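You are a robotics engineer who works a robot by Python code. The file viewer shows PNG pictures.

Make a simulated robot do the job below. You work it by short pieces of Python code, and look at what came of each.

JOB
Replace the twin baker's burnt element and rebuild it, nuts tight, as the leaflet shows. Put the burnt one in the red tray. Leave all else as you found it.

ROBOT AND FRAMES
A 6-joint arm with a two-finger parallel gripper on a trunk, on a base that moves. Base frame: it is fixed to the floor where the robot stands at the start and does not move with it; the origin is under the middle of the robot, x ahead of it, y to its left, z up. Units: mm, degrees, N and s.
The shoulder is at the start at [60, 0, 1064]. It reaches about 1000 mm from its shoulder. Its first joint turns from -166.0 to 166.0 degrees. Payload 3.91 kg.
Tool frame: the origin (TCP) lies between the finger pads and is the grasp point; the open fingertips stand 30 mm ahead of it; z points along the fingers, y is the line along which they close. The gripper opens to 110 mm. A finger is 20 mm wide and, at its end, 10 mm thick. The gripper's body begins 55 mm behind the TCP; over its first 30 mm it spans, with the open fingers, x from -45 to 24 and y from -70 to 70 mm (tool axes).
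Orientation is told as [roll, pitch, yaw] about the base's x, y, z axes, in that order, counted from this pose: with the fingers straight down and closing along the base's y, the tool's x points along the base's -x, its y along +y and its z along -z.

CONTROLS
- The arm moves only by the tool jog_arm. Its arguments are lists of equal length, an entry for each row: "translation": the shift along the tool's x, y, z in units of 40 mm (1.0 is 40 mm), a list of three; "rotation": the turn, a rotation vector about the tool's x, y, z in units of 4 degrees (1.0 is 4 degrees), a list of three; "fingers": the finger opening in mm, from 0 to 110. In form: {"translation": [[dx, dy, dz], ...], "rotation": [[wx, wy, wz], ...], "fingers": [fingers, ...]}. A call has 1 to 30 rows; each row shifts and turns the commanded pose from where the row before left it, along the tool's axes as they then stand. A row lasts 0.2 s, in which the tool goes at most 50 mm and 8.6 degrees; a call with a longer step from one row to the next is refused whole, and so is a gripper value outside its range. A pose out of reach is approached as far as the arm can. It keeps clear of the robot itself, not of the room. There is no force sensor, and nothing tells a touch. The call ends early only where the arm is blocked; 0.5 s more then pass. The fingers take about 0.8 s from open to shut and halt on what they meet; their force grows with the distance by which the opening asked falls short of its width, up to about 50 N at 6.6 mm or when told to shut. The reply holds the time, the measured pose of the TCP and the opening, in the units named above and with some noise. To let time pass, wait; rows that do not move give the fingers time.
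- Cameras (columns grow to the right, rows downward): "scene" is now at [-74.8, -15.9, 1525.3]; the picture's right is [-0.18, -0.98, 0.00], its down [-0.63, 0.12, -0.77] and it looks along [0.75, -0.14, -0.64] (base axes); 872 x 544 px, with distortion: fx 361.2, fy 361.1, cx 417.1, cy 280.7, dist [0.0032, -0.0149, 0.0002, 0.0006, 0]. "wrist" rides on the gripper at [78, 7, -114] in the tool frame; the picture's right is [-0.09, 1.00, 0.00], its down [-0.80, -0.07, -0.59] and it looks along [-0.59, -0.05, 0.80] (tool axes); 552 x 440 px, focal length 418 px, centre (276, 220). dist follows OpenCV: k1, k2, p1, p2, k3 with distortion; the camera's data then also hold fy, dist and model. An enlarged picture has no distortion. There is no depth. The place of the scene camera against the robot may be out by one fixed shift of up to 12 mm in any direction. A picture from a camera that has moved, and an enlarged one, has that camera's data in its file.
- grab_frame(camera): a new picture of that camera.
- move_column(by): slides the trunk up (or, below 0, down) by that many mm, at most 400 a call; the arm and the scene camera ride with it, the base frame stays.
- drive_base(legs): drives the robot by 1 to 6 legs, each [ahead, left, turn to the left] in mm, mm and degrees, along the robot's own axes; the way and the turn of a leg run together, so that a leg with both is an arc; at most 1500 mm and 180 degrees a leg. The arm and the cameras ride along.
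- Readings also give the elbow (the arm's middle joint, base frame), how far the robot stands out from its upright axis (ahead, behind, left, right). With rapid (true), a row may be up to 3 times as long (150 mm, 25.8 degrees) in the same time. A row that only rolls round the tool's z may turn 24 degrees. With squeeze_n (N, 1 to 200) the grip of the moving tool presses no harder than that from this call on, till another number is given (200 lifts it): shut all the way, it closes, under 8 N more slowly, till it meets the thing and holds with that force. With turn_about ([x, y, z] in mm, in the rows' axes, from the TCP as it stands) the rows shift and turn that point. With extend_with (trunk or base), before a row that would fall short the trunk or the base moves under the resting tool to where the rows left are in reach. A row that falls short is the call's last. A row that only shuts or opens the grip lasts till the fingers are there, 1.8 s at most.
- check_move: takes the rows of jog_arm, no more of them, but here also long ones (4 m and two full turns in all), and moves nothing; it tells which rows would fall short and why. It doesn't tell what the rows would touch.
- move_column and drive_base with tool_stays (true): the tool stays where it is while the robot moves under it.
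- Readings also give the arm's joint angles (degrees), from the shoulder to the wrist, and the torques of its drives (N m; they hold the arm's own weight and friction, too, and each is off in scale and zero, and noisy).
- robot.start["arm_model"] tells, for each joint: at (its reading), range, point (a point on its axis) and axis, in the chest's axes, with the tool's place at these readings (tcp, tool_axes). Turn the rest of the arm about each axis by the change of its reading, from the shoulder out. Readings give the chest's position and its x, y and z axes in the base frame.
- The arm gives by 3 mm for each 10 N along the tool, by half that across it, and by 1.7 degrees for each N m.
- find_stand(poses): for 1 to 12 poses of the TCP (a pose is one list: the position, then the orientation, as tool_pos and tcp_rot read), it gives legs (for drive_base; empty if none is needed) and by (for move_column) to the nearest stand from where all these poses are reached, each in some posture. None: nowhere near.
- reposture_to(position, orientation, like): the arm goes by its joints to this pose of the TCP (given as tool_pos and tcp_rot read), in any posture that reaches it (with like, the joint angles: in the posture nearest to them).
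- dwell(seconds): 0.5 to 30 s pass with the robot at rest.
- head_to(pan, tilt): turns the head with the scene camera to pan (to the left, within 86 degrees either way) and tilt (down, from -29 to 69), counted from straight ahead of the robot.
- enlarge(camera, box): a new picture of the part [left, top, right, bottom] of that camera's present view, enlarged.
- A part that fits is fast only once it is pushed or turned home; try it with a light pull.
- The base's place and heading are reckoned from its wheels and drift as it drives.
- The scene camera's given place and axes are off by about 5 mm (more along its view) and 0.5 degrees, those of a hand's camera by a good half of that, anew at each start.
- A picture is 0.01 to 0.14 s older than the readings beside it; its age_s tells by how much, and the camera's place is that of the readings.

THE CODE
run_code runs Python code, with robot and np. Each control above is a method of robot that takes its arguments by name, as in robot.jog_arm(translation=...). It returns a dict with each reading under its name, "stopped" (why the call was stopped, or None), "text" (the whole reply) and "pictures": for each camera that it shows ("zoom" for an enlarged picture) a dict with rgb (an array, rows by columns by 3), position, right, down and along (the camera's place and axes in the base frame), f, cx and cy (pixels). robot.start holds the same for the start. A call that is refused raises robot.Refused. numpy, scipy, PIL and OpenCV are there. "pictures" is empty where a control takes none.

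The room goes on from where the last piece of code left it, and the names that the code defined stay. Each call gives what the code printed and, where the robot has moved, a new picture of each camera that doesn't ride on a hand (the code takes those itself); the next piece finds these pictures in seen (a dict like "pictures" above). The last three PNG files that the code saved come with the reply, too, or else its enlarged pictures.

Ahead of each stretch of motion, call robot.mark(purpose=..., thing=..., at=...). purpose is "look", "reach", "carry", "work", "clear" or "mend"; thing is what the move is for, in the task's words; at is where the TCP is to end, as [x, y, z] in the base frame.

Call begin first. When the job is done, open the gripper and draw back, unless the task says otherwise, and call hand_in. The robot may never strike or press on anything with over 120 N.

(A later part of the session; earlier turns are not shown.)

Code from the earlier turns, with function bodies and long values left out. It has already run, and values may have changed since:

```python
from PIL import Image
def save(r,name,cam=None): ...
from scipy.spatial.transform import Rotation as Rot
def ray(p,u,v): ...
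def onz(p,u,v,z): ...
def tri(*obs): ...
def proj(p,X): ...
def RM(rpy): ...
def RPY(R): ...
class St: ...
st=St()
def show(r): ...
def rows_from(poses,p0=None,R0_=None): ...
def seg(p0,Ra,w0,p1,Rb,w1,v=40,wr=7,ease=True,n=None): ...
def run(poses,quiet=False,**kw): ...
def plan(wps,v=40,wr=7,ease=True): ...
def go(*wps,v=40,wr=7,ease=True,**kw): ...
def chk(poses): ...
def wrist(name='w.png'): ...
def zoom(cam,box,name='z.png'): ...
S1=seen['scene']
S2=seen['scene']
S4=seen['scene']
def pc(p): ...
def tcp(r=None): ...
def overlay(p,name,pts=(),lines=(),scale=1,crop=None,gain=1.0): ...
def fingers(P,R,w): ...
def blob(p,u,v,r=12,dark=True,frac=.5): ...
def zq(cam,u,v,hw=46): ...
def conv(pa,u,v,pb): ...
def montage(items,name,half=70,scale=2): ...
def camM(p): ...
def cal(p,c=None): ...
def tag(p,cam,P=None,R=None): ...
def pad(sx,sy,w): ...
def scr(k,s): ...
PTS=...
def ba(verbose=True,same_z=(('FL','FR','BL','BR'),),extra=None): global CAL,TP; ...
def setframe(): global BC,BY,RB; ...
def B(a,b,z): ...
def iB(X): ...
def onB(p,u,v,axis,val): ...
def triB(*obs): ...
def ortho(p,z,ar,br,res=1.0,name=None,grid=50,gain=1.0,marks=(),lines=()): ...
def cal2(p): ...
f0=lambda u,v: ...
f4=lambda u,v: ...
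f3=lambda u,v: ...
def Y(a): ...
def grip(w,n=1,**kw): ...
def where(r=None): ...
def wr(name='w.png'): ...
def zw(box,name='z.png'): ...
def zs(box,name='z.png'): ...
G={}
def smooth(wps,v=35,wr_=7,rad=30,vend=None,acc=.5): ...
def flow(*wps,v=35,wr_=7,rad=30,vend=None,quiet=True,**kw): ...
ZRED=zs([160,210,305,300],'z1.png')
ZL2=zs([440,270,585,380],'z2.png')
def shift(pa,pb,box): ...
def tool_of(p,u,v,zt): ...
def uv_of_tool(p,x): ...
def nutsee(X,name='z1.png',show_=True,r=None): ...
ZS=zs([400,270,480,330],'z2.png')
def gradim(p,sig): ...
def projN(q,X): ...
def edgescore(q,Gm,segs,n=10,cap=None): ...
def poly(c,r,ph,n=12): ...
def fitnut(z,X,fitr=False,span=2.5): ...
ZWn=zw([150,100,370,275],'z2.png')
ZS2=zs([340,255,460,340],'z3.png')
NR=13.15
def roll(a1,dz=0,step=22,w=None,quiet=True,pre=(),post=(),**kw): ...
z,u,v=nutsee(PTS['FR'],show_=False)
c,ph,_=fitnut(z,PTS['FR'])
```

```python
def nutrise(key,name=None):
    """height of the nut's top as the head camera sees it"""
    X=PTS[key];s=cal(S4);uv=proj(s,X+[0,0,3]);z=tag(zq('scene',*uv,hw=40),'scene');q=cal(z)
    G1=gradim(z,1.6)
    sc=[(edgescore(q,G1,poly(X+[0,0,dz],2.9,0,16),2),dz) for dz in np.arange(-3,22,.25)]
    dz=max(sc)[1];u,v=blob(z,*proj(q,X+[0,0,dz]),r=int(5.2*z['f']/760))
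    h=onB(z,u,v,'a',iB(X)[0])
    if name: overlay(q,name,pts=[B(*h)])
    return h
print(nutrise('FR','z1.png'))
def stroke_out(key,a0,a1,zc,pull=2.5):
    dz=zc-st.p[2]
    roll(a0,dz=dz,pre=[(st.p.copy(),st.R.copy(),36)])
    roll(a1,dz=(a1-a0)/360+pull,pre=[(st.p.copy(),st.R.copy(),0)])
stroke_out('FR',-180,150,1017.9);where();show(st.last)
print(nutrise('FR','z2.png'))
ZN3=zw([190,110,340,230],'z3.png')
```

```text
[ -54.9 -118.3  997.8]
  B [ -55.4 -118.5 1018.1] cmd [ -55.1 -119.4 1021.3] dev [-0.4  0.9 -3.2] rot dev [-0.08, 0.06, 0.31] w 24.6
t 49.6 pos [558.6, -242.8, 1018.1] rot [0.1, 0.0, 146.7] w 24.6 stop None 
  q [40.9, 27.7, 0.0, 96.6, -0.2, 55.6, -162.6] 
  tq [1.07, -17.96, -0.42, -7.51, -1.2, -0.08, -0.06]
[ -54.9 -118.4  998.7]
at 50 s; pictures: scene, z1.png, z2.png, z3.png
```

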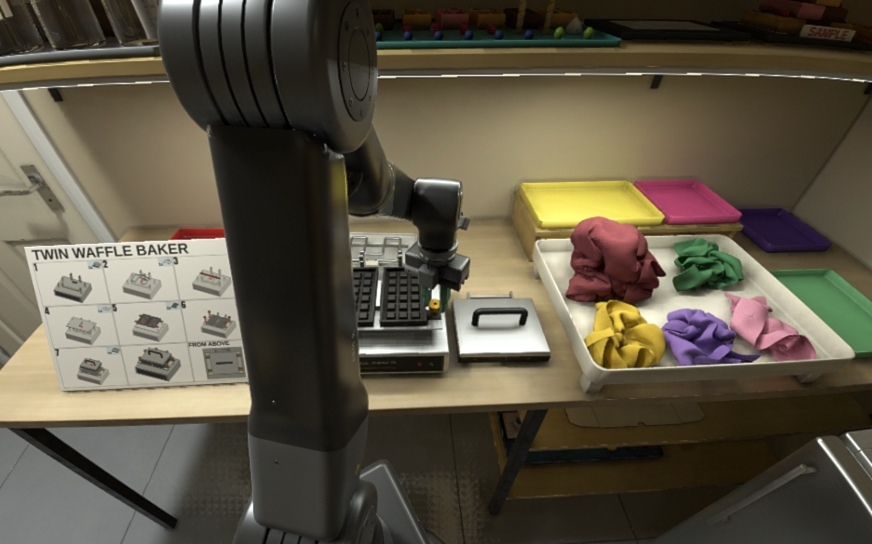

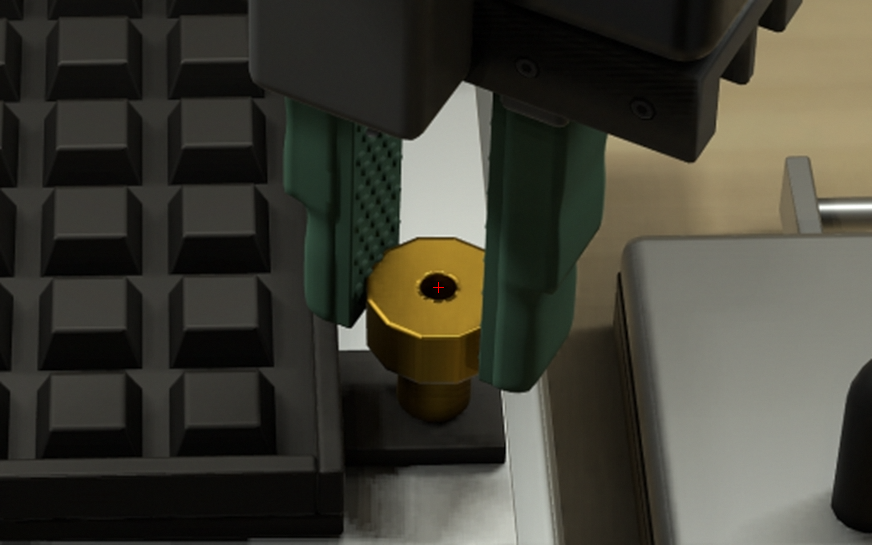

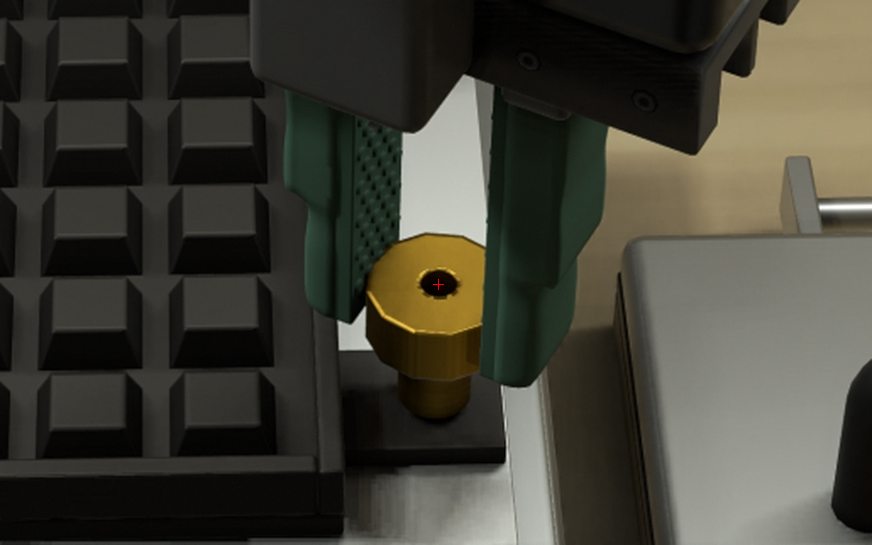

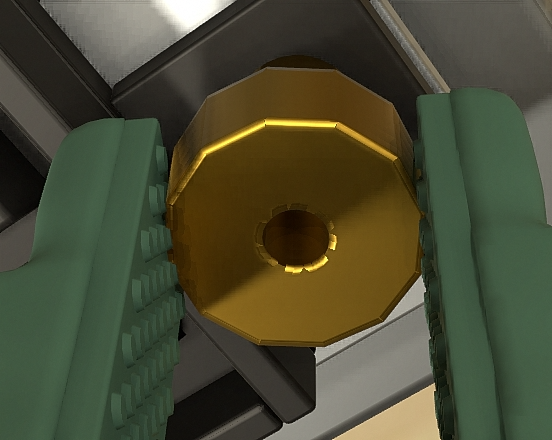

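```python
h=998.7;k=2
while k<6:
    stroke_out('FR',-180,150,1017+(h-997));k+=1
    h1=nutrise('FR','z2.png')[2];print(k,round(h1,2),round(h1-h,2));where()
    d=h1-h;h=h1
    if d>1.6 or d<.5 or st.last['stopped']: break
ZN3=zw([190,110,340,230],'z3.png')
```

```text
3 999.62 0.92
  B [ -55.1 -117.7 1017.1] cmd [ -55.1 -119.4 1022.1] dev [-0.   1.7 -5. ] rot dev [-0.03, 0.14, 0.31] w 24.7
4 1000.55 0.92
  B [ -55.3 -118.8 1018.2] cmd [ -55.1 -119.4 1023. ] dev [-0.2  0.6 -4.8] rot dev [-0.08, 0.06, 0.31] w 24.8
5 1004.58 4.04
  B [ -53.7 -119.3 1020.6] cmd [ -55.1 -119.4 1024. ] dev [ 1.4  0.1 -3.4] rot dev [0.61, 0.2, 0.2] w 24.7
at 74 s; pictures: scene, z2.png, z3.png
```

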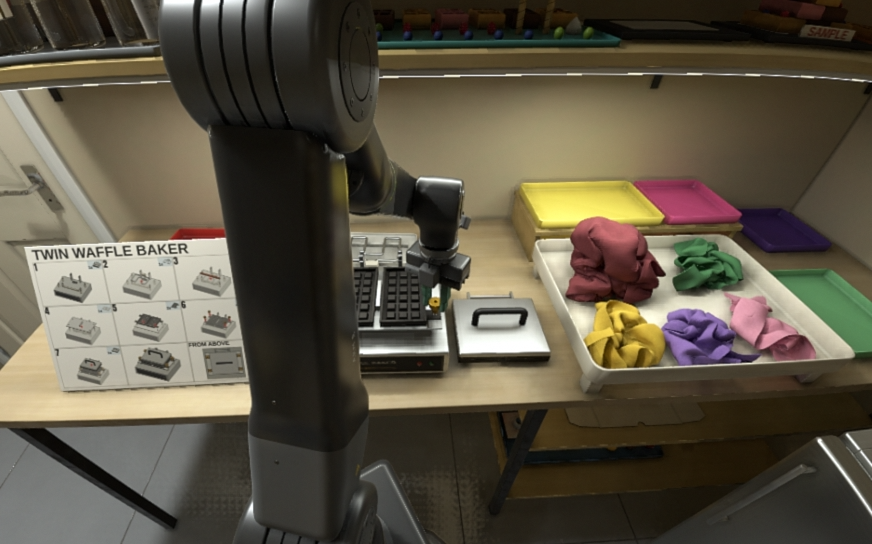

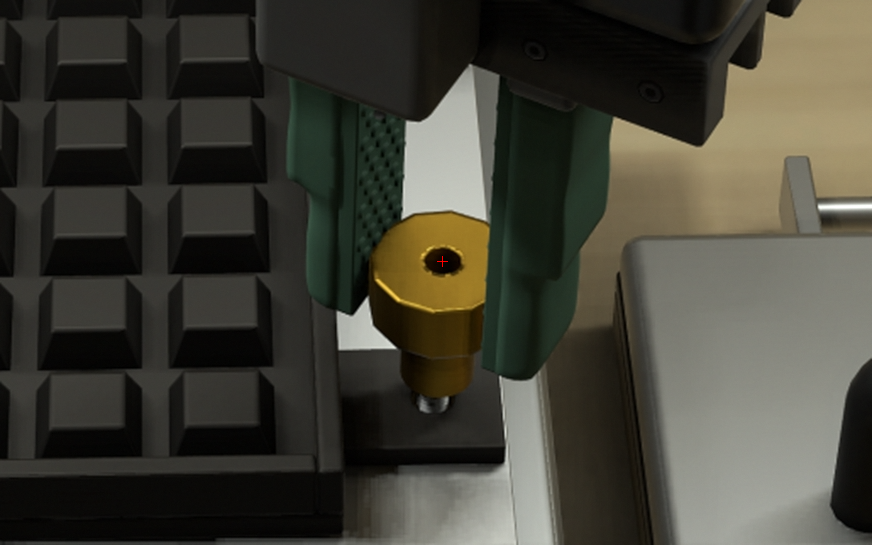

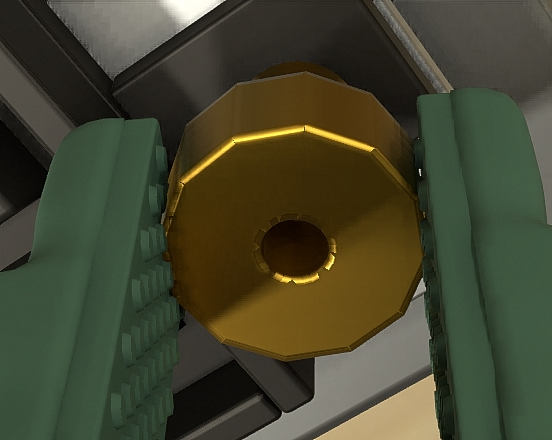

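```python
def sync(g=1.0):
    P,R=tcp();st.p=st.p+g*(P-st.p)
    e=Rot.from_matrix(R@st.R.T).as_rotvec();st.R=Rot.from_rotvec(e*g*.6).as_matrix()@st.R
def nut_in_hand(name=None):
    """nut top centre in the tool frame, from its size and place in the wrist picture"""
    z=tag(robot.enlarge(camera='wrist',box=[215,125,325,213])['pictures']['zoom'],'wrist');q=cal(z);P,R=z['P'],z['R']
    best=None
    for zt in (15,17,19,21):
        c,ph,rr=fitnut(z,P+R@np.array([0,0,zt]),True,span=1.5);s=edgescore(q,gradim(z,1.5),poly(c,rr,ph))
        if best is None or s>best[0]: best=(s,c,ph,rr)
    s,c,ph,rr=best
    if name: overlay(q,name,lines=poly(c,rr,ph),pts=[c])
    c2=q['position']+(c-q['position'])*NR/rr
    return R.T@(c2-P),R.T@(c-P),rr
sync(.8)
SP={'FR':(-142,-329),'BR':(-142,-286),'FL':(-142,-243),'BL':(-142,-200)}
robot.mark(purpose='carry',thing='front right nut',at=B(*SP['FR'],896).tolist())
go((st.p+[0,0,22],None,None,8),ease=False,quiet=True);where()
print(nut_in_hand('z1.png'));ZSt=zs([410,275,465,330],'z2.png')
flow((B(-100,-200,1045),Y(125)),(B(*SP['FR'],1000),Y(90)),(B(*SP['FR'],908),),v=36,wr_=8,rad=30);st.a=90
ZS3=zs([490,320,590,410],'z3.png')
```

```text
B [ -53.5 -119.  1043.3] cmd [ -54.  -119.3 1043.3] dev [0.5 0.3 0. ] rot dev [-0.07, -0.12, -0.09] w 24.7
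(array([ 0.7,  0.2, 16.1]), array([ 1.4,  0.2, 15. ]), np.float64(13.034904618027062))
  B [-143.7 -328.2  906.9] cmd [-142. -329.  908.] dev [-1.7  0.8 -1.1] rot dev [-0.19, 0.11, 0.21] w 24.7
at 79 s; pictures: scene, z1.png, z2.png, z3.png
```

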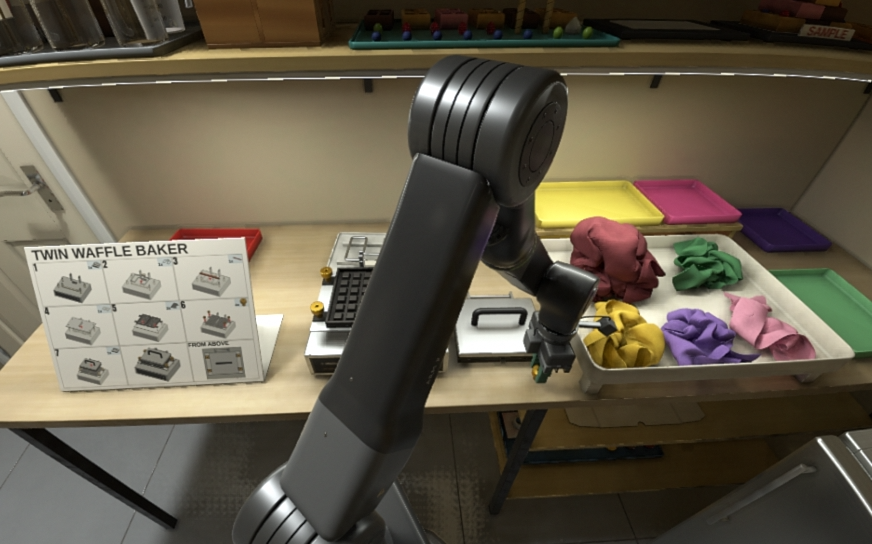

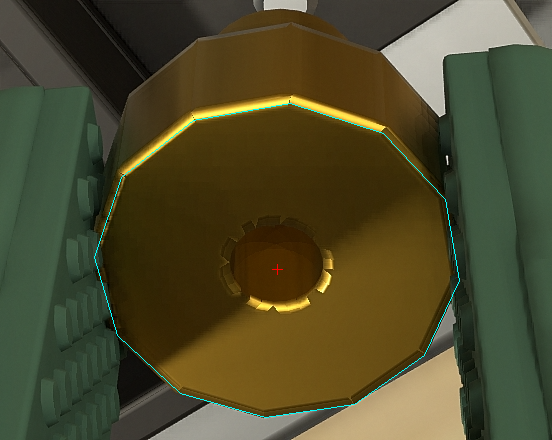

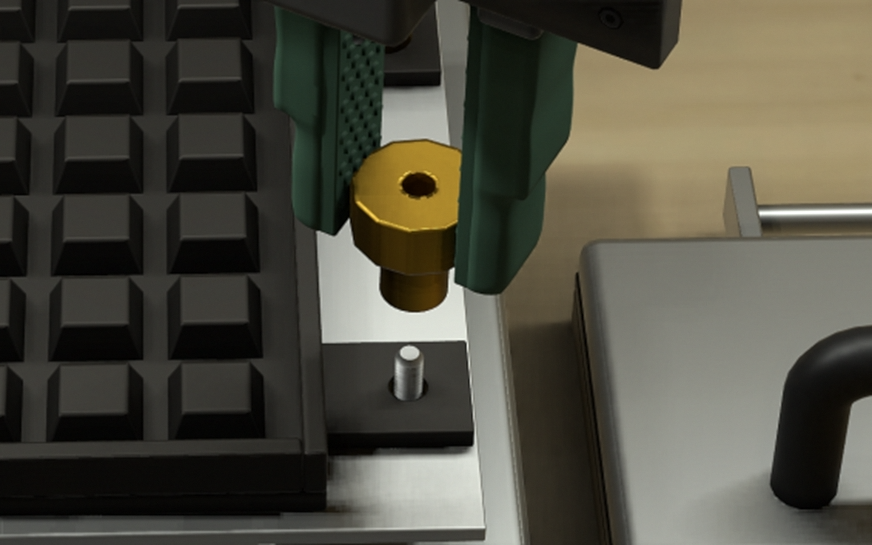

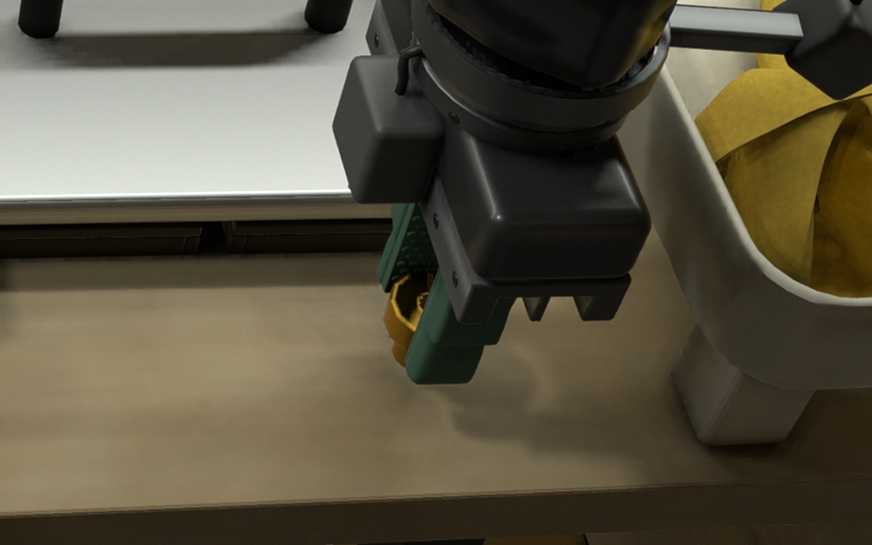

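```python
print('stud top',onB(ZSt,409.5,352.5,'a',-54.6),'ear hole',onB(ZSt,408,389,'a',-54.6))
tq0=st.last['joint torques']
go((B(*SP['FR'],894.5),None,None,5),ease=False);where();print(tq0)
ZW=zw([170,90,370,250],'z1.png')
```

```text
stud top [ -54.6 -118.1  977.9] ear hole [ -54.6 -118.1  966.8]
t 80.0 pos [456.4, -447.8, 896.5] rot [0.1, 0.1, 86.6] w 24.7 stop None 
  q [70.1, 45.3, 0.0, 92.5, -0.2, 42.0, -131.7] 
  tq [-1.02, -17.9, -0.17, -3.42, -0.08, -0.19, -0.04]
  B [-144.5 -329.6  896.5] cmd [-142.  -329.   894.5] dev [-2.5 -0.6  2. ] rot dev [-0.09, 0.11, 0.21] w 24.7
[-0.18, -21.1, -0.19, -4.33, -0.52, -0.09, -0.02]
at 80 s; pictures: scene, z1.png
```

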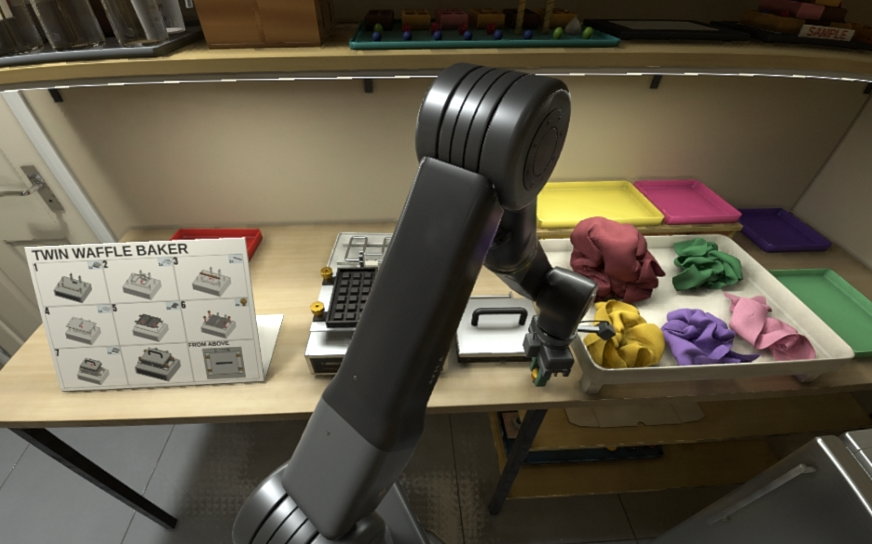

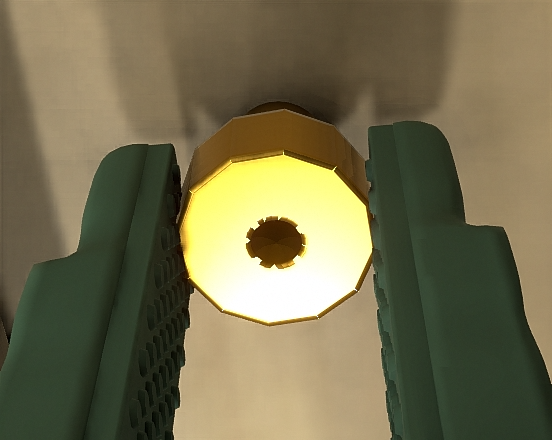

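```python
def yawpath(wps,v=36,wr_=20,rad=25,vend=None):
    """flowing path with the tool upright; waypoints (p, baker yaw, opening), yaw unwrapped"""
    pts=[np.r_[st.p,st.a,st.w]]
    for wp in wps:
        l=pts[-1];wp=tuple(wp)+(None,)*(3-len(wp))
        pts.append(np.r_[l[:3] if wp[0] is None else wp[0],l[3] if wp[1] is None else wp[1],l[4] if wp[2] is None else wp[2]])
    D=[]
    for a,b in zip(pts[:-1],pts[1:]):
        n=int(np.ceil(max(np.linalg.norm(b[:3]-a[:3]),abs(b[3]-a[3])*v/wr_,1)));D+=[a+(b-a)*i/n for i in range(n)]
    D=np.array(D+[pts[-1]]);Nn=len(D);Ds=np.array([D[i-int(min(rad,i,Nn-1-i)):i+int(min(rad,i,Nn-1-i))+1].mean(0) for i in range(Nn)])
    v0=v*.25;ve=v*.22 if vend is None else vend;A=.3*v;s=0;out=[]
    while s<Nn-1:
        s=min(s+min(v,np.sqrt(v0**2+2*A*s),np.sqrt(ve**2+2*A*max(Nn-1-s-v*.5,0))),Nn-1)
        if Nn-1-s<1.5: s=Nn-1
        q=Ds[int(round(s))];out.append((q[:3].copy(),st.R@Rot.from_rotvec([0,0,-np.radians(q[3]-st.a)]).as_matrix(),q[4]))
    return out,pts[-1][3]
def fly(*wps,v=36,wr_=20,rad=25,vend=None,**kw):
    P,a=yawpath(wps,v,wr_,rad,vend);r=run(P,quiet=True,**kw)
    st.a=a
    if r['stopped']: raise RuntimeError('stopped')
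    where();return r
def letgo(w=38,dz=1.5):
    run([(st.p+[0,0,dz],st.R.copy(),st.w)],quiet=True) if dz else None
    return run([(st.p.copy(),st.R.copy(),w)],quiet=True)
robot.mark(purpose='clear',thing='front right nut',at=B(*SP['FR'],960).tolist())
letgo(38,dz=0);where()
ZW=zw([170,90,370,250],'z1.png');G['nFR']=(tcp(),ZW)
robot.mark(purpose='reach',thing='rear right nut',at=B(55,-118,1016).tolist())
fly((B(*SP['FR'],965),),(B(-60,-240,1060),-20),(B(55,-118.6,1065),-178,40),(B(55,-118.6,1040),))
show(st.last)
def seenut(X,name='z2.png'):
    w=tag(robot.grab_frame(camera='wrist')['pictures']['wrist'],'wrist');uv=proj(cal(w),X)
    z=tag(zq('wrist',*uv,hw=55),'wrist');c,ph,_=fitnut(z,X,span=3)
    if name: overlay(cal(z),name,lines=poly(c,NR,ph),pts=[c])
    return c,z
c,z=seenut(PTS['BR']);print(iB(c),iB(c)-iB(z['P']))
ZS3=zs([490,320,590,410],'z3.png')
```

```text
B [-143.6 -330.2  891.7] cmd [-142.  -329.   894.5] dev [-1.6 -1.2 -2.8] rot dev [-0.09, 0.11, 0.21] w 37.9
Traceback (most recent call last):
  File "code44", line 29, in <module>
    fly((B(*SP['FR'],965),),(B(-60,-240,1060),-20),(B(55,-118.6,1065),-178,40),(B(55,-118.6,1040),))
    ~~~^^^^^^^^^^^^^^^^^^^^^^^^^^^^^^^^^^^^^^^^^^^^^^^^^^^^^^^^^^^^^^^^^^^^^^^^^^^^^^^^^^^^^^^^^^^^^
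  File "code44", line 18, in fly
    P,a=yawpath(wps,v,wr_,rad,vend);r=run(P,quiet=True,**kw)
                                      ~~~^^^^^^^^^^^^^^^^^^^
  File "code5", line 29, in run
    r=robot.jog_arm(translation=T,rotation=Wv,fingers=F,**kw)
Refused: row 5 steps farther than a row can; nothing moved
at 81 s; pictures: scene, z1.png
```

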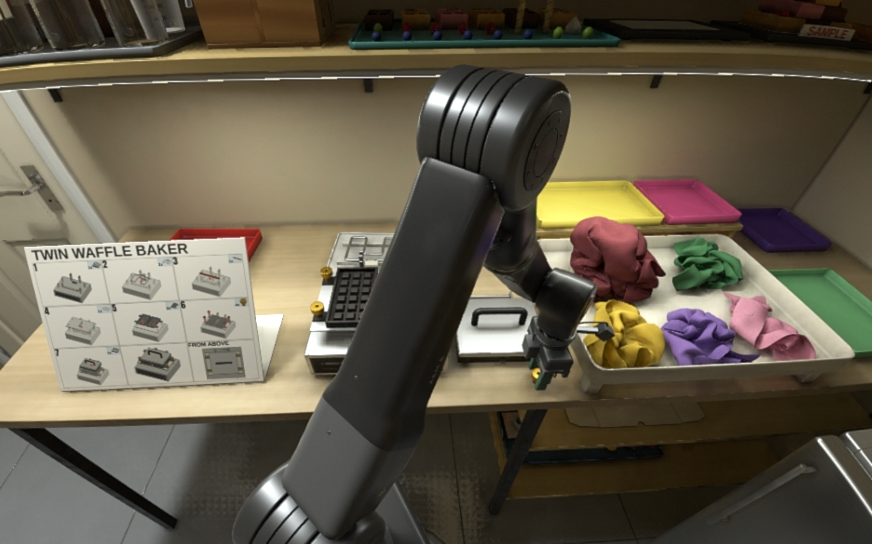

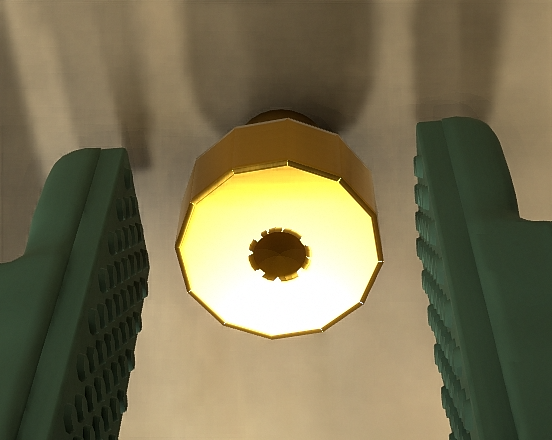

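```python
_yp=yawpath
def fly(*wps,v=36,wr_=8.0,rad=25,vend=None,**kw):
    P,a=yawpath(wps,v,wr_,rad,vend);r=run(P,quiet=True,**kw)
    st.a=a
    if r['stopped']: raise RuntimeError('stopped')
    where();return r
def seenut(X,name='z2.png'):
    w=tag(robot.grab_frame(camera='wrist')['pictures']['wrist'],'wrist');uv=proj(cal(w),X)
    z=tag(zq('wrist',*uv,hw=55),'wrist');c,ph,_=fitnut(z,X,span=3)
    if name: overlay(cal(z),name,lines=poly(c,NR,ph),pts=[c])
    return c,z
sync(.6)
fly((st.p+[0,0,60],),(B(-70,-250,1060),10),(B(55,-118.3,1068),-80,40),(B(55,-118.3,1040),-90))
show(st.last)
c,z=seenut(PTS['BR']);print(iB(c),iB(c)-iB(z['P']))
ZS3=zs([490,320,590,410],'z3.png')
```

```text
B [  55.3 -117.  1040. ] cmd [  55.  -118.3 1040. ] dev [0.3 1.3 0. ] rot dev [-0.35, 0.29, -0.17] w 38.8
t 87.4 pos [669.2, -248.2, 1040.0] rot [-0.3, -0.4, -93.7] w 38.8 stop None 
  q [38.1, 37.3, 0.0, 76.7, -0.5, 66.1, 80.7] 
  tq [0.3, -21.53, -0.31, -6.4, -0.68, -0.05, -0.09]
[  55.  -117.1  997.3] [ -0.3  -0.2 -42.7]
at 87 s; pictures: scene, z2.png, z3.png
```

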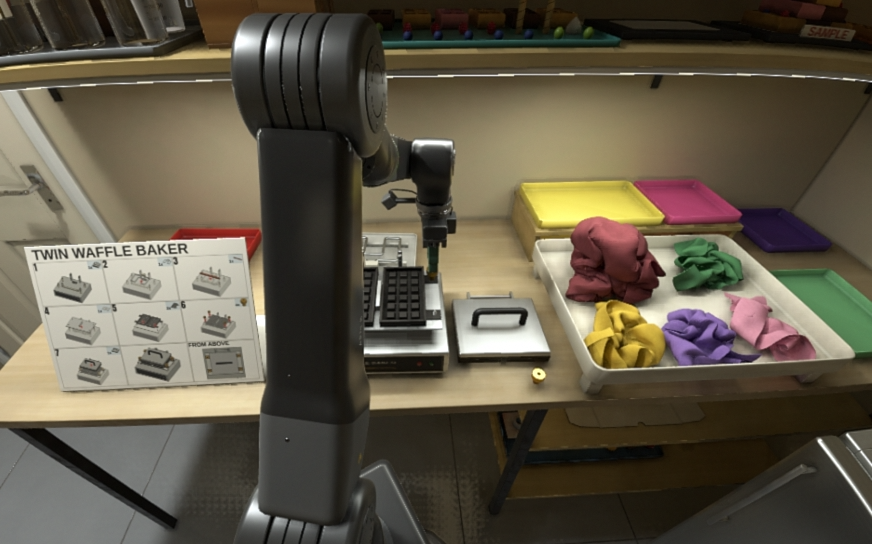

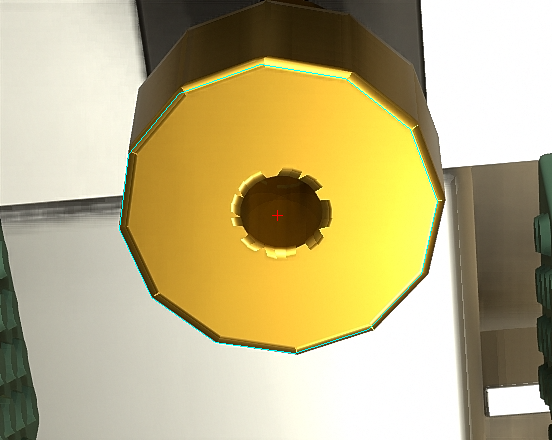

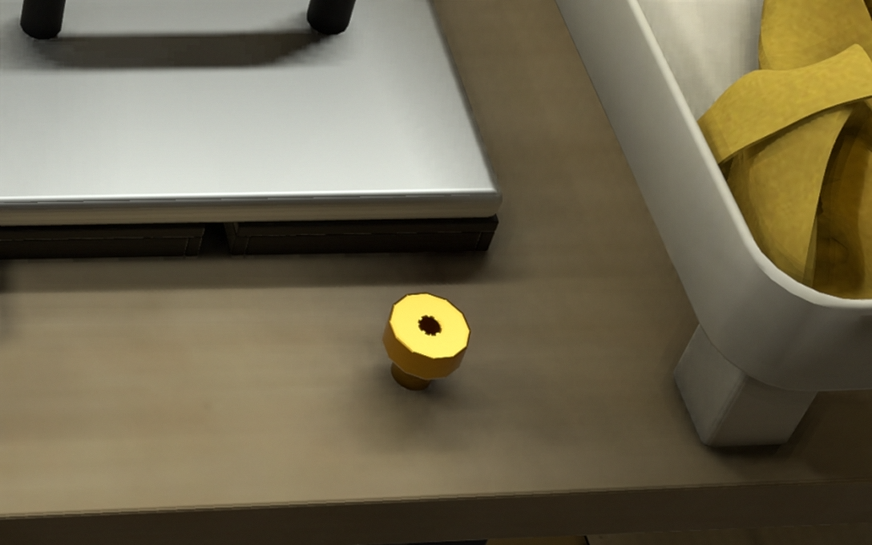

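```python
def yawpath(wps,v=36,wr_=8,rad=25,vend=None):
    P,a=_yp(wps,v,wr_,rad,vend);E=Rot.from_matrix(Y(st.a)@st.R.T).as_rotvec();n=len(P)
    return [(p,Rot.from_rotvec(E*min(1,(i+1)/min(n,5))).as_matrix()@R,w) for i,(p,R,w) in enumerate(P)],a
def rollto(a1,p1=None,step=22,pre=(),post=(),**kw):
    a0=st.a;d=a1-a0;n=int(np.ceil(abs(d)/step))+(1 if abs(d)>60 else 0);wts=np.ones(n)
    if abs(d)>60: wts[0]=wts[-1]=.5
    s=np.cumsum(wts)/wts.sum();pre=list(pre)
    p0,Rs,w0=pre[-1] if pre else (st.p,st.R,st.w);p1=p0 if p1 is None else np.array(p1,float)
    poses=pre+[(p0+(p1-p0)*t,Rs@Rot.from_rotvec([0,0,-np.radians(d*t)]).as_matrix(),w0) for t in s]
    for q in post: poses.append((poses[-1][0]+q[0],poses[-1][1],poses[-1][2] if q[1] is None else q[1]))
    r=run(poses,quiet=True,**kw);st.a=a1
    if r['stopped']: raise RuntimeError('stopped')
    return r
def here(w): return (st.p.copy(),st.R.copy(),w)
def wfull(): return tag(robot.grab_frame(camera='wrist')['pictures']['wrist'],'wrist')
def unscrew(c,strokes,zc=1016.3):
    turned=0
    for i,(a0,a1) in enumerate(strokes):
        if i:
            rollto(a0,np.r_[c[:2],zc+turned/360],pre=[here(36)])
            P,_=tcp();st.p=st.p+.5*(P-st.p)
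        turned+=a1-a0
        r=rollto(a1,np.r_[c[:2],zc+turned/360+.7],pre=[here(0)])
        print('stroke',i+1,'turned',turned,'w',r['width'],'q7',r['joint angles'][6],'tq7',r['joint torques'][6],end='');where()
    return turned
def bgshift(A,Bp):
    """mean image shift of the surroundings beside the held nut"""
    return shift(A,Bp,(215,20,345,120))
def pulltest(d=3.0):
    A=wfull();z0=st.last['tool_pos'][2]
    run([(st.p+[0,0,d],st.R.copy(),st.w)],quiet=True);Bp=wfull();where()
    print('pull: reading rose',round(st.last['tool_pos'][2]-z0,1),'image shift',bgshift(A,Bp));return A,Bp
c=(c+PTS['BR'])/2
sync(.6)
fly((np.r_[c[:2],1016.3],-90,38),v=14)
robot.mark(purpose='work',thing='rear right nut',at=st.p.tolist())
unscrew(c,[(-90,156),(-178,156),(-178,156),(-178,156),(-178,90)])
A,Bp=pulltest()
Image.fromarray(np.hstack([A['rgb'],Bp['rgb']])).save('z1.png')
ZS3=zs([400,240,480,300],'z3.png')
```

```text
B [  55.6 -118.3 1015.5] cmd [  54.9 -117.6 1016.3] dev [ 0.7 -0.8 -0.8] rot dev [0.09, -0.11, -0.09] w 37.8
stroke 1 turned 246 w 24.7 q7 -166.1 tq7 -0.04  B [  54.3 -118.  1016. ] cmd [  54.9 -117.6 1017.7] dev [-0.7 -0.5 -1.7] rot dev [-0.04, 0.13, 0.21] w 24.7
stroke 2 turned 580 w 25.6 q7 -165.8 tq7 -0.11  B [  54.4 -117.9 1018.8] cmd [  54.9 -117.6 1018.6] dev [-0.6 -0.4  0.2] rot dev [-0.05, -0.09, 0.11] w 25.6
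stroke 3 turned 914 w 25.9 q7 -165.8 tq7 -0.02  B [  56.9 -118.6 1018.5] cmd [  54.9 -117.6 1019.5] dev [ 2. -1. -1.] rot dev [-0.04, 0.13, 0.21] w 25.9
stroke 4 turned 1248 w 25.1 q7 -165.9 tq7 -0.12  B [  53.6 -118.2 1020.9] cmd [  54.9 -117.6 1020.5] dev [-1.4 -0.6  0.4] rot dev [-0.0, -0.22, 0.11] w 25.1
stroke 5 turned 1516 w 25.0 q7 -99.5 tq7 -0.06  B [  55.1 -117.9 1021.8] cmd [  54.9 -117.6 1021.2] dev [ 0.1 -0.3  0.6] rot dev [-0.29, 0.22, -0.09] w 25.0
  B [  54.9 -117.  1023.2] cmd [  54.9 -117.6 1024.2] dev [-0.   0.6 -1. ] rot dev [-0.31, -0.18, 0.11] w 25.0
pull: reading rose 1.4 image shift [0.27, -2.11, 0.97]
at 127 s; pictures: scene, z1.png, z3.png
```

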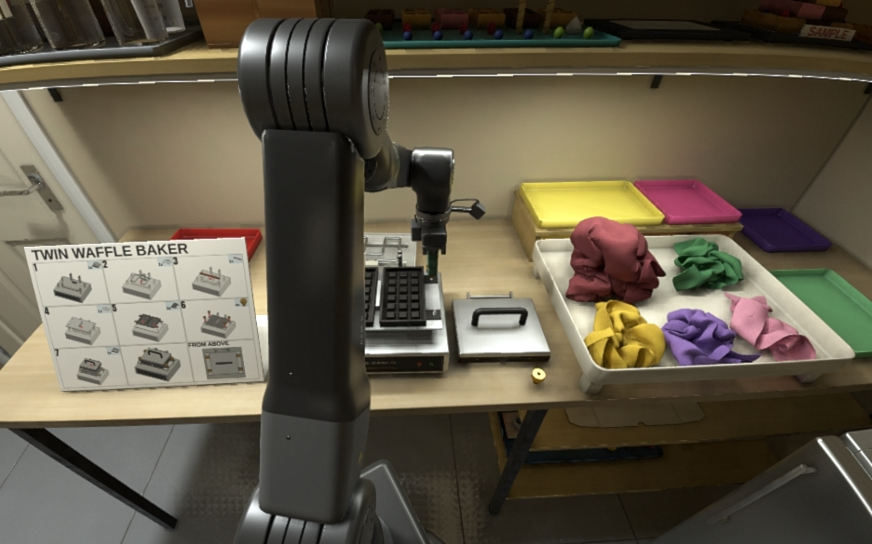

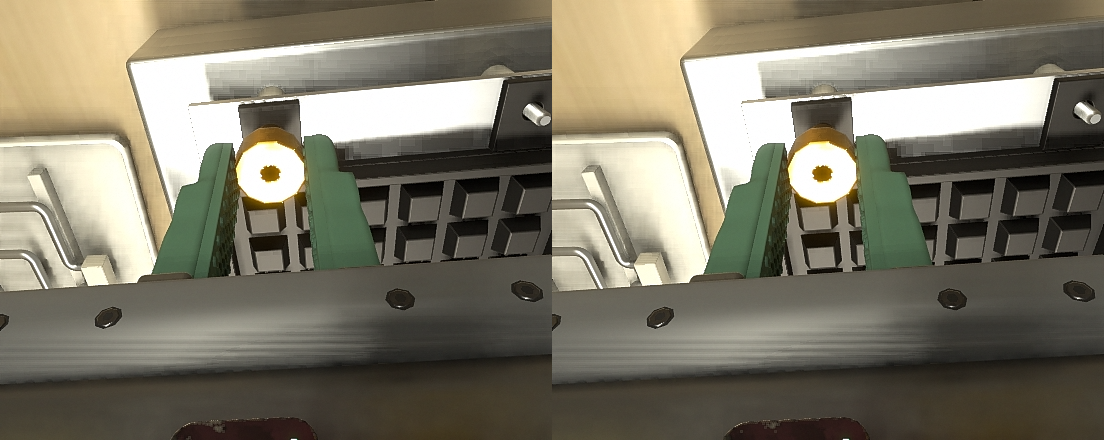

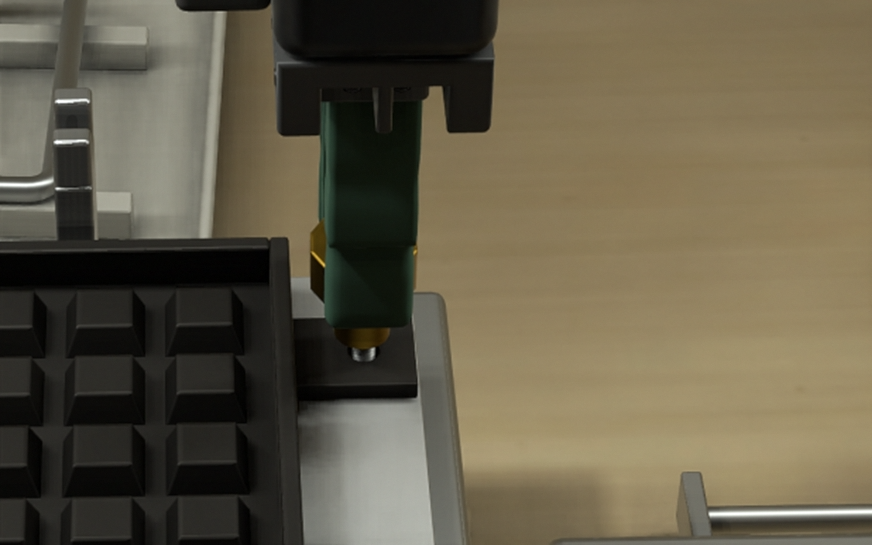

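```python
print('stem bottom',onB(ZS3,364,349,'a',55-6.5))
robot.mark(purpose='carry',thing='rear right nut',at=B(*SP['BR'],897).tolist())
def nut_z():
    z=tag(robot.enlarge(camera='wrist',box=[215,125,325,213])['pictures']['zoom'],'wrist');P,R=z['P'],z['R'];q=cal(z);G1=gradim(z,1.5);best=None
    for zt in (16,19,22):
        c,ph,_=fitnut(z,P+R@np.array([0,0,zt]),span=1.5);s=edgescore(q,G1,poly(c,NR,ph));t=R.T@(c-P)
        o=R.T@(q['position']-P);t0=o+(t-o)*(0.3-o[0])/(t[0]-o[0])
        if best is None or s>best[0]: best=(s,t0,t)
    return best[1]
def park_nut(key):
    t=nut_z();print('nut in hand',t);zc=850.4+30+t[2]
    z0=st.last['tool_pos'][2]
    go((st.p+[0,0,5],None,None,5),ease=False,quiet=True);dz=st.last['tool_pos'][2]-z0;where()
    assert dz>2.8,'not free'
    return zc
zc=park_nut('BR')
fly((st.p+[0,0,25],),(B(-60,-220,1045),90),(B(*SP['BR'],990),),(B(*SP['BR'],zc+9),),rad=22)
def setdown(zc,over=.8):
    P,_=tcp();st.p=st.p+.7*(P-st.p);tq0=st.last['joint torques']
    go((np.r_[st.p[:2],zc-over],None,None,4),ease=False,quiet=True);where();print('  target',round(zc,1),'dtq',np.array(st.last['joint torques'])-tq0)
setdown(zc)
ZW=zw([170,90,370,250],'z1.png')
```

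```text
stem bottom [  48.5 -117.5  974.2]
nut in hand [ 0.3 -0.  20.8]
  B [  56.6 -118.3 1029.2] cmd [  54.9 -117.6 1029.2] dev [ 1.7 -0.7 -0. ] rot dev [-0.31, -0.18, 0.01] w 25.0
  B [-140.2 -287.4  911.1] cmd [-142.  -286.   910.2] dev [ 1.8 -1.4  0.9] rot dev [-0.11, -0.19, 0.01] w 24.9
  B [-139.6 -287.6  901. ] cmd [-140.7 -287.   900.4] dev [ 1.2 -0.6  0.6] rot dev [-0.11, -0.19, 0.01] w 24.9
  target 901.2 dtq [ 0.2  1.2  0.2  0.6  0.1 -0.  -0. ]
at 133 s; pictures: scene, z1.png
```

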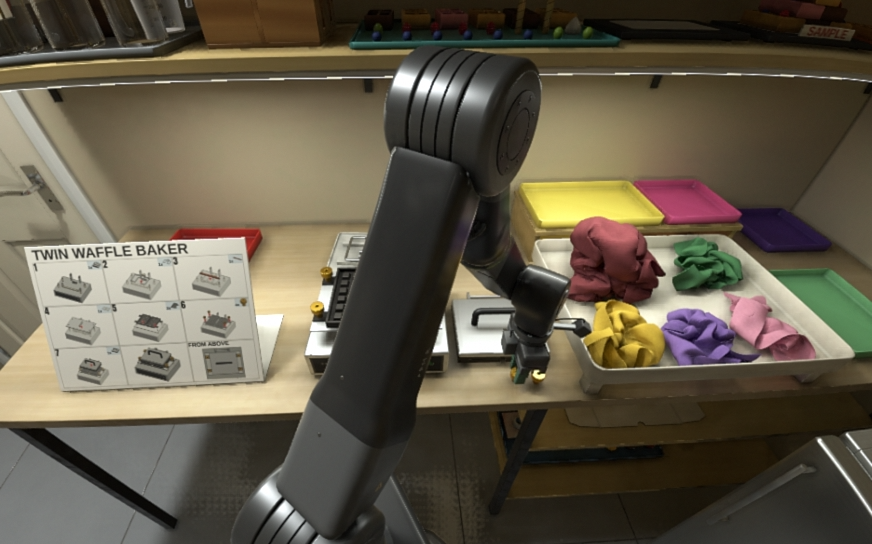

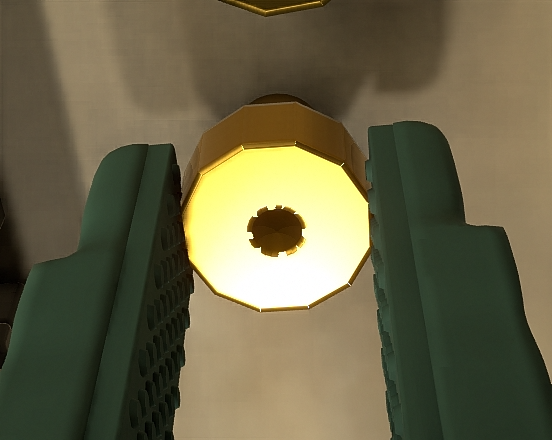

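```python
print('leaf TR by S7',[ (lambda o,d:o+d*(z-o[2])/d[2])(*ray(cal(ZRED),511,170)) for z in (1106,1115,1122)], tri((cal(ZRED),511,170),(cal2(S1),301,219),(cal2(S2),750,130)))
robot.mark(purpose='clear',thing='rear right nut',at=B(*SP['BR'],960).tolist())
letgo(38,dz=0);where()
ZW=zw([170,90,370,250],'z1.png');G['nBR']=(tcp(),ZW)
robot.mark(purpose='reach',thing='front left nut',at=B(-55,118,1016).tolist())
sync(.6)
fly((st.p+[0,0,60],),(B(-110,-200,1062),45),(B(-55,118,1066),-68,40),(B(-55,118,1040),-75))
show(st.last)
c,z=seenut(PTS['FL']);print(iB(c),iB(c)-iB(z['P']))
```

```text
leaf TR by S7 [array([ 667.8,  126.1, 1106. ]), array([ 654.5,  119.6, 1115. ]), array([ 644.1,  114.6, 1122. ])] (array([ 645.9,  114.7, 1119.2]), [1.7, 1.5, 2.2])
  B [-139.2 -287.4  899.6] cmd [-140.7 -287.   900.4] dev [ 1.6 -0.5 -0.8] rot dev [-0.11, -0.09, 0.01] w 37.7
  B [ -54.6  120.1 1040.5] cmd [ -55.  118. 1040.] dev [0.4 2.1 0.5] rot dev [-0.06, -0.22, 0.11] w 38.7
t 139.8 pos [574.4, -4.7, 1040.5] rot [0.2, -0.1, -78.5] w 38.7 stop None 
  q [7.7, 23.4, 0.0, 98.6, 0.0, 57.9, 95.8] 
  tq [0.01, -15.37, -0.26, -5.8, -0.58, 0.02, -0.06]
[-54.6 118.5 997.3] [  0.1  -1.6 -43.2]
at 140 s; pictures: scene, z1.png, z2.png
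```

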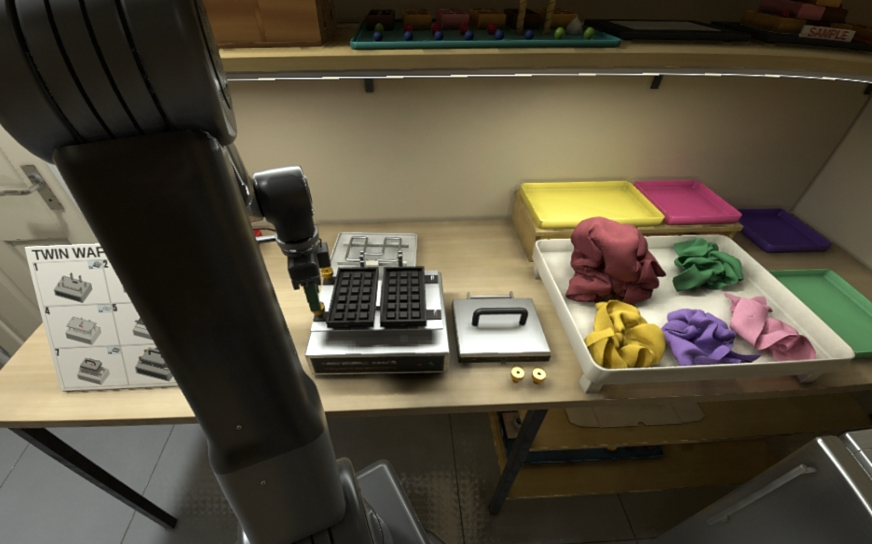

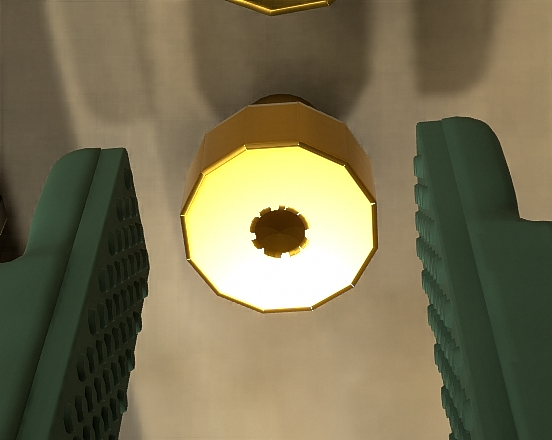

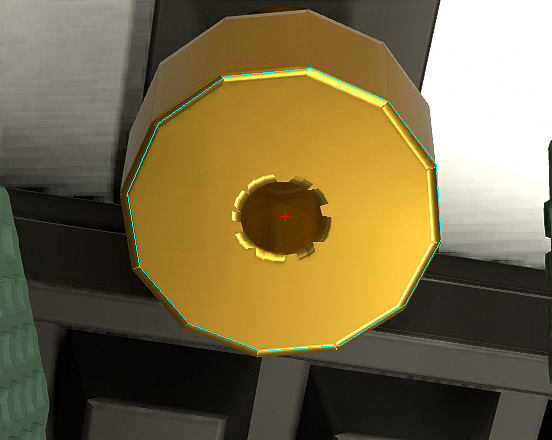

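```python
ZNEW=zs([325,225,425,288],'z2.png')
c=(c+PTS['FL'])/2
sync(.7)
fly((np.r_[c[:2],1016.3],-75,38),v=14)
robot.mark(purpose='work',thing='front left nut',at=st.p.tolist())
unscrew(c,[(-75,183),(-147,183),(-147,183),(-147,183),(-147,90)],zc=1015.8)
A,Bp=pulltest()
Image.fromarray(np.hstack([A['rgb'],Bp['rgb']])).save('z1.png')
ZS3=zs([285,280,365,340],'z3.png')
```

```text
B [ -55.4  117.  1015.6] cmd [ -54.8  118.2 1016.3] dev [-0.6 -1.2 -0.7] rot dev [-0.06, -0.22, 0.21] w 38.7
stroke 1 turned 258 w 25.8 q7 -162.6 tq7 -0.04  B [ -54.4  118.5 1016.4] cmd [ -54.8  118.2 1017.2] dev [ 0.4  0.3 -0.8] rot dev [-0.2, 0.1, 0.41] w 25.8
stroke 2 turned 588 w 25.7 q7 -162.8 tq7 -0.08  B [ -55.6  117.4 1017.6] cmd [ -54.8  118.2 1018.1] dev [-0.8 -0.8 -0.5] rot dev [0.0, 0.2, 0.41] w 25.7
stroke 3 turned 918 w 24.8 q7 -162.4 tq7 0.05  B [ -54.3  118.3 1019.3] cmd [ -54.8  118.2 1019. ] dev [0.5 0.1 0.2] rot dev [-0.3, -0.4, 0.41] w 24.8
stroke 4 turned 1248 w 24.8 q7 -162.6 tq7 -0.07  B [ -55.9  117.5 1021.1] cmd [ -54.8  118.2 1020. ] dev [-1.1 -0.7  1.1] rot dev [-0.2, 0.0, 0.41] w 24.8
stroke 5 turned 1485 w 24.9 q7 -69.5 tq7 -0.07  B [ -55.4  116.9 1020.1] cmd [ -54.8  118.2 1020.6] dev [-0.6 -1.3 -0.5] rot dev [-0.01, -0.1, 0.21] w 24.9
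  B [ -55.3  117.9 1024.5] cmd [ -54.8  118.2 1023.6] dev [-0.5 -0.2  0.9] rot dev [-0.2, 0.01, 0.31] w 24.9
pull: reading rose 4.4 image shift [0.58, -2.7, 0.98]
at 180 s; pictures: scene, z2.png, z1.png, z3.png
```

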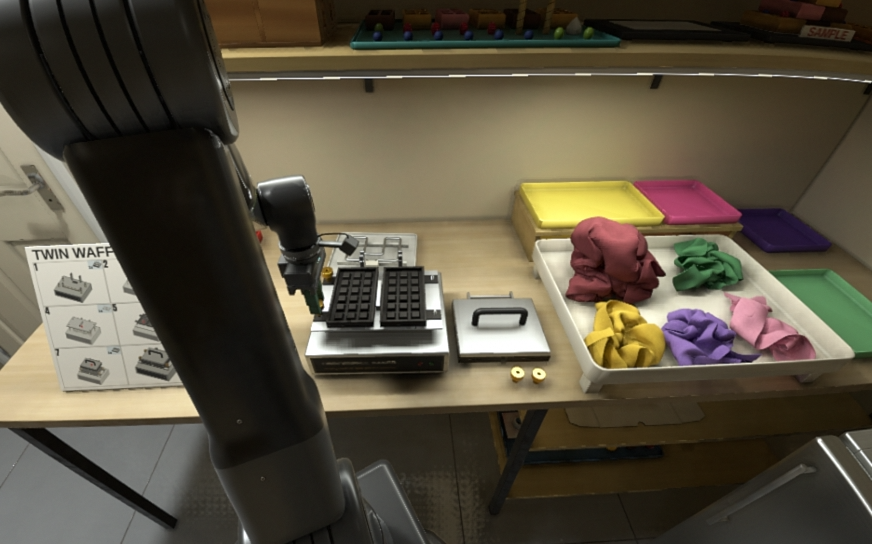

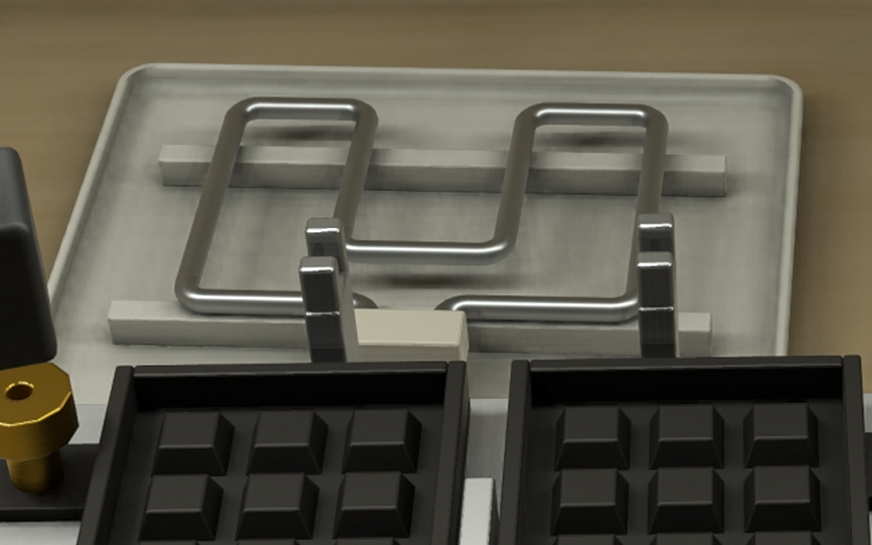

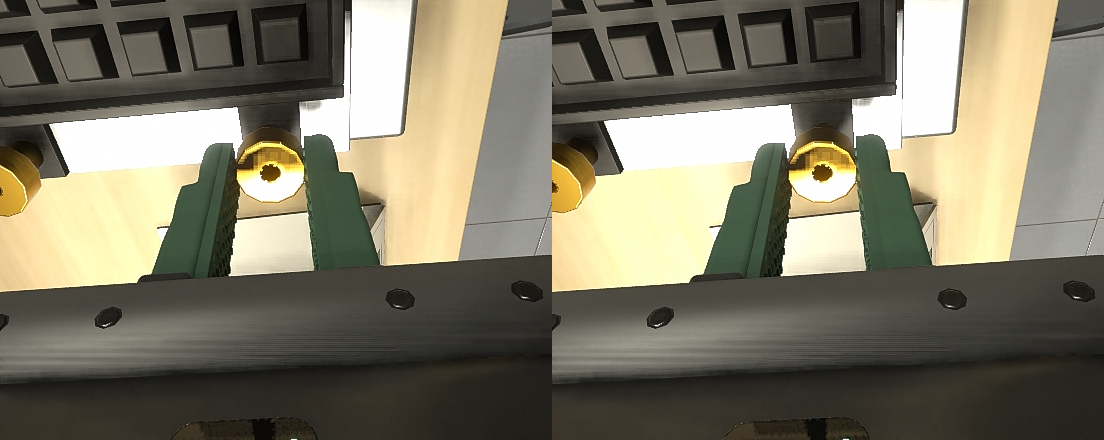

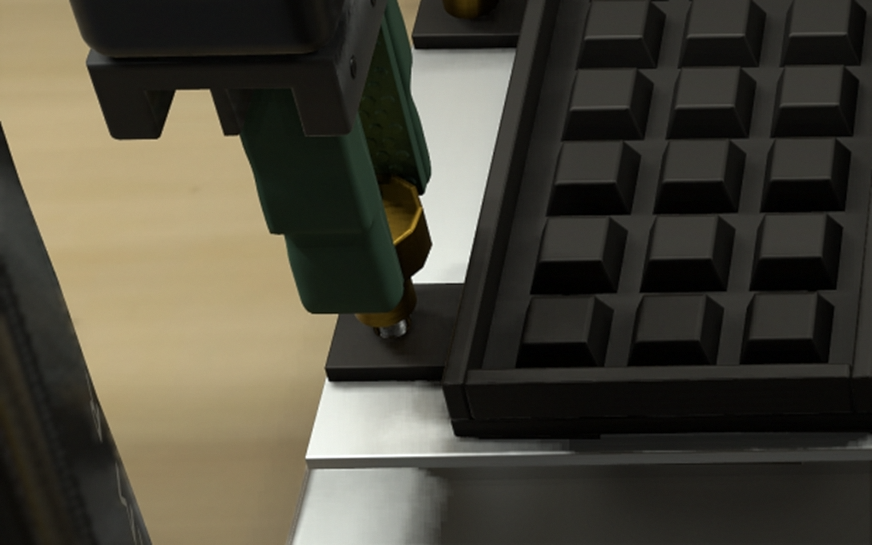

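```python
robot.mark(purpose='carry',thing='front left nut',at=B(*SP['FL'],901).tolist())
zc=park_nut('FL')
fly((np.r_[st.p[:2],1058],),(B(-125,-170,1052),90),(B(*SP['FL'],990),),(B(*SP['FL'],zc+9),),rad=22)
setdown(zc,1.0)
ZW=zw([170,90,370,250],'z1.png')
```

```text
nut in hand [ 0.3 -0.2 21.1]
  B [ -54.5  117.6 1029.4] cmd [ -54.8  118.2 1028.6] dev [ 0.3 -0.6  0.8] rot dev [-0.01, -0.2, 0.11] w 24.9
  B [-140.3 -243.5  911.5] cmd [-142.  -243.   910.5] dev [ 1.7 -0.5  1. ] rot dev [-0.01, -0.2, 0.11] w 24.8
  B [-140.9 -242.8  900.8] cmd [-140.8 -243.4  900.5] dev [-0.   0.6  0.3] rot dev [-0.01, -0.1, 0.11] w 24.8
  target 901.5 dtq [-0.5 -0.5  0.   0.1 -0.  -0.1 -0. ]
at 185 s; pictures: scene, z1.png
```

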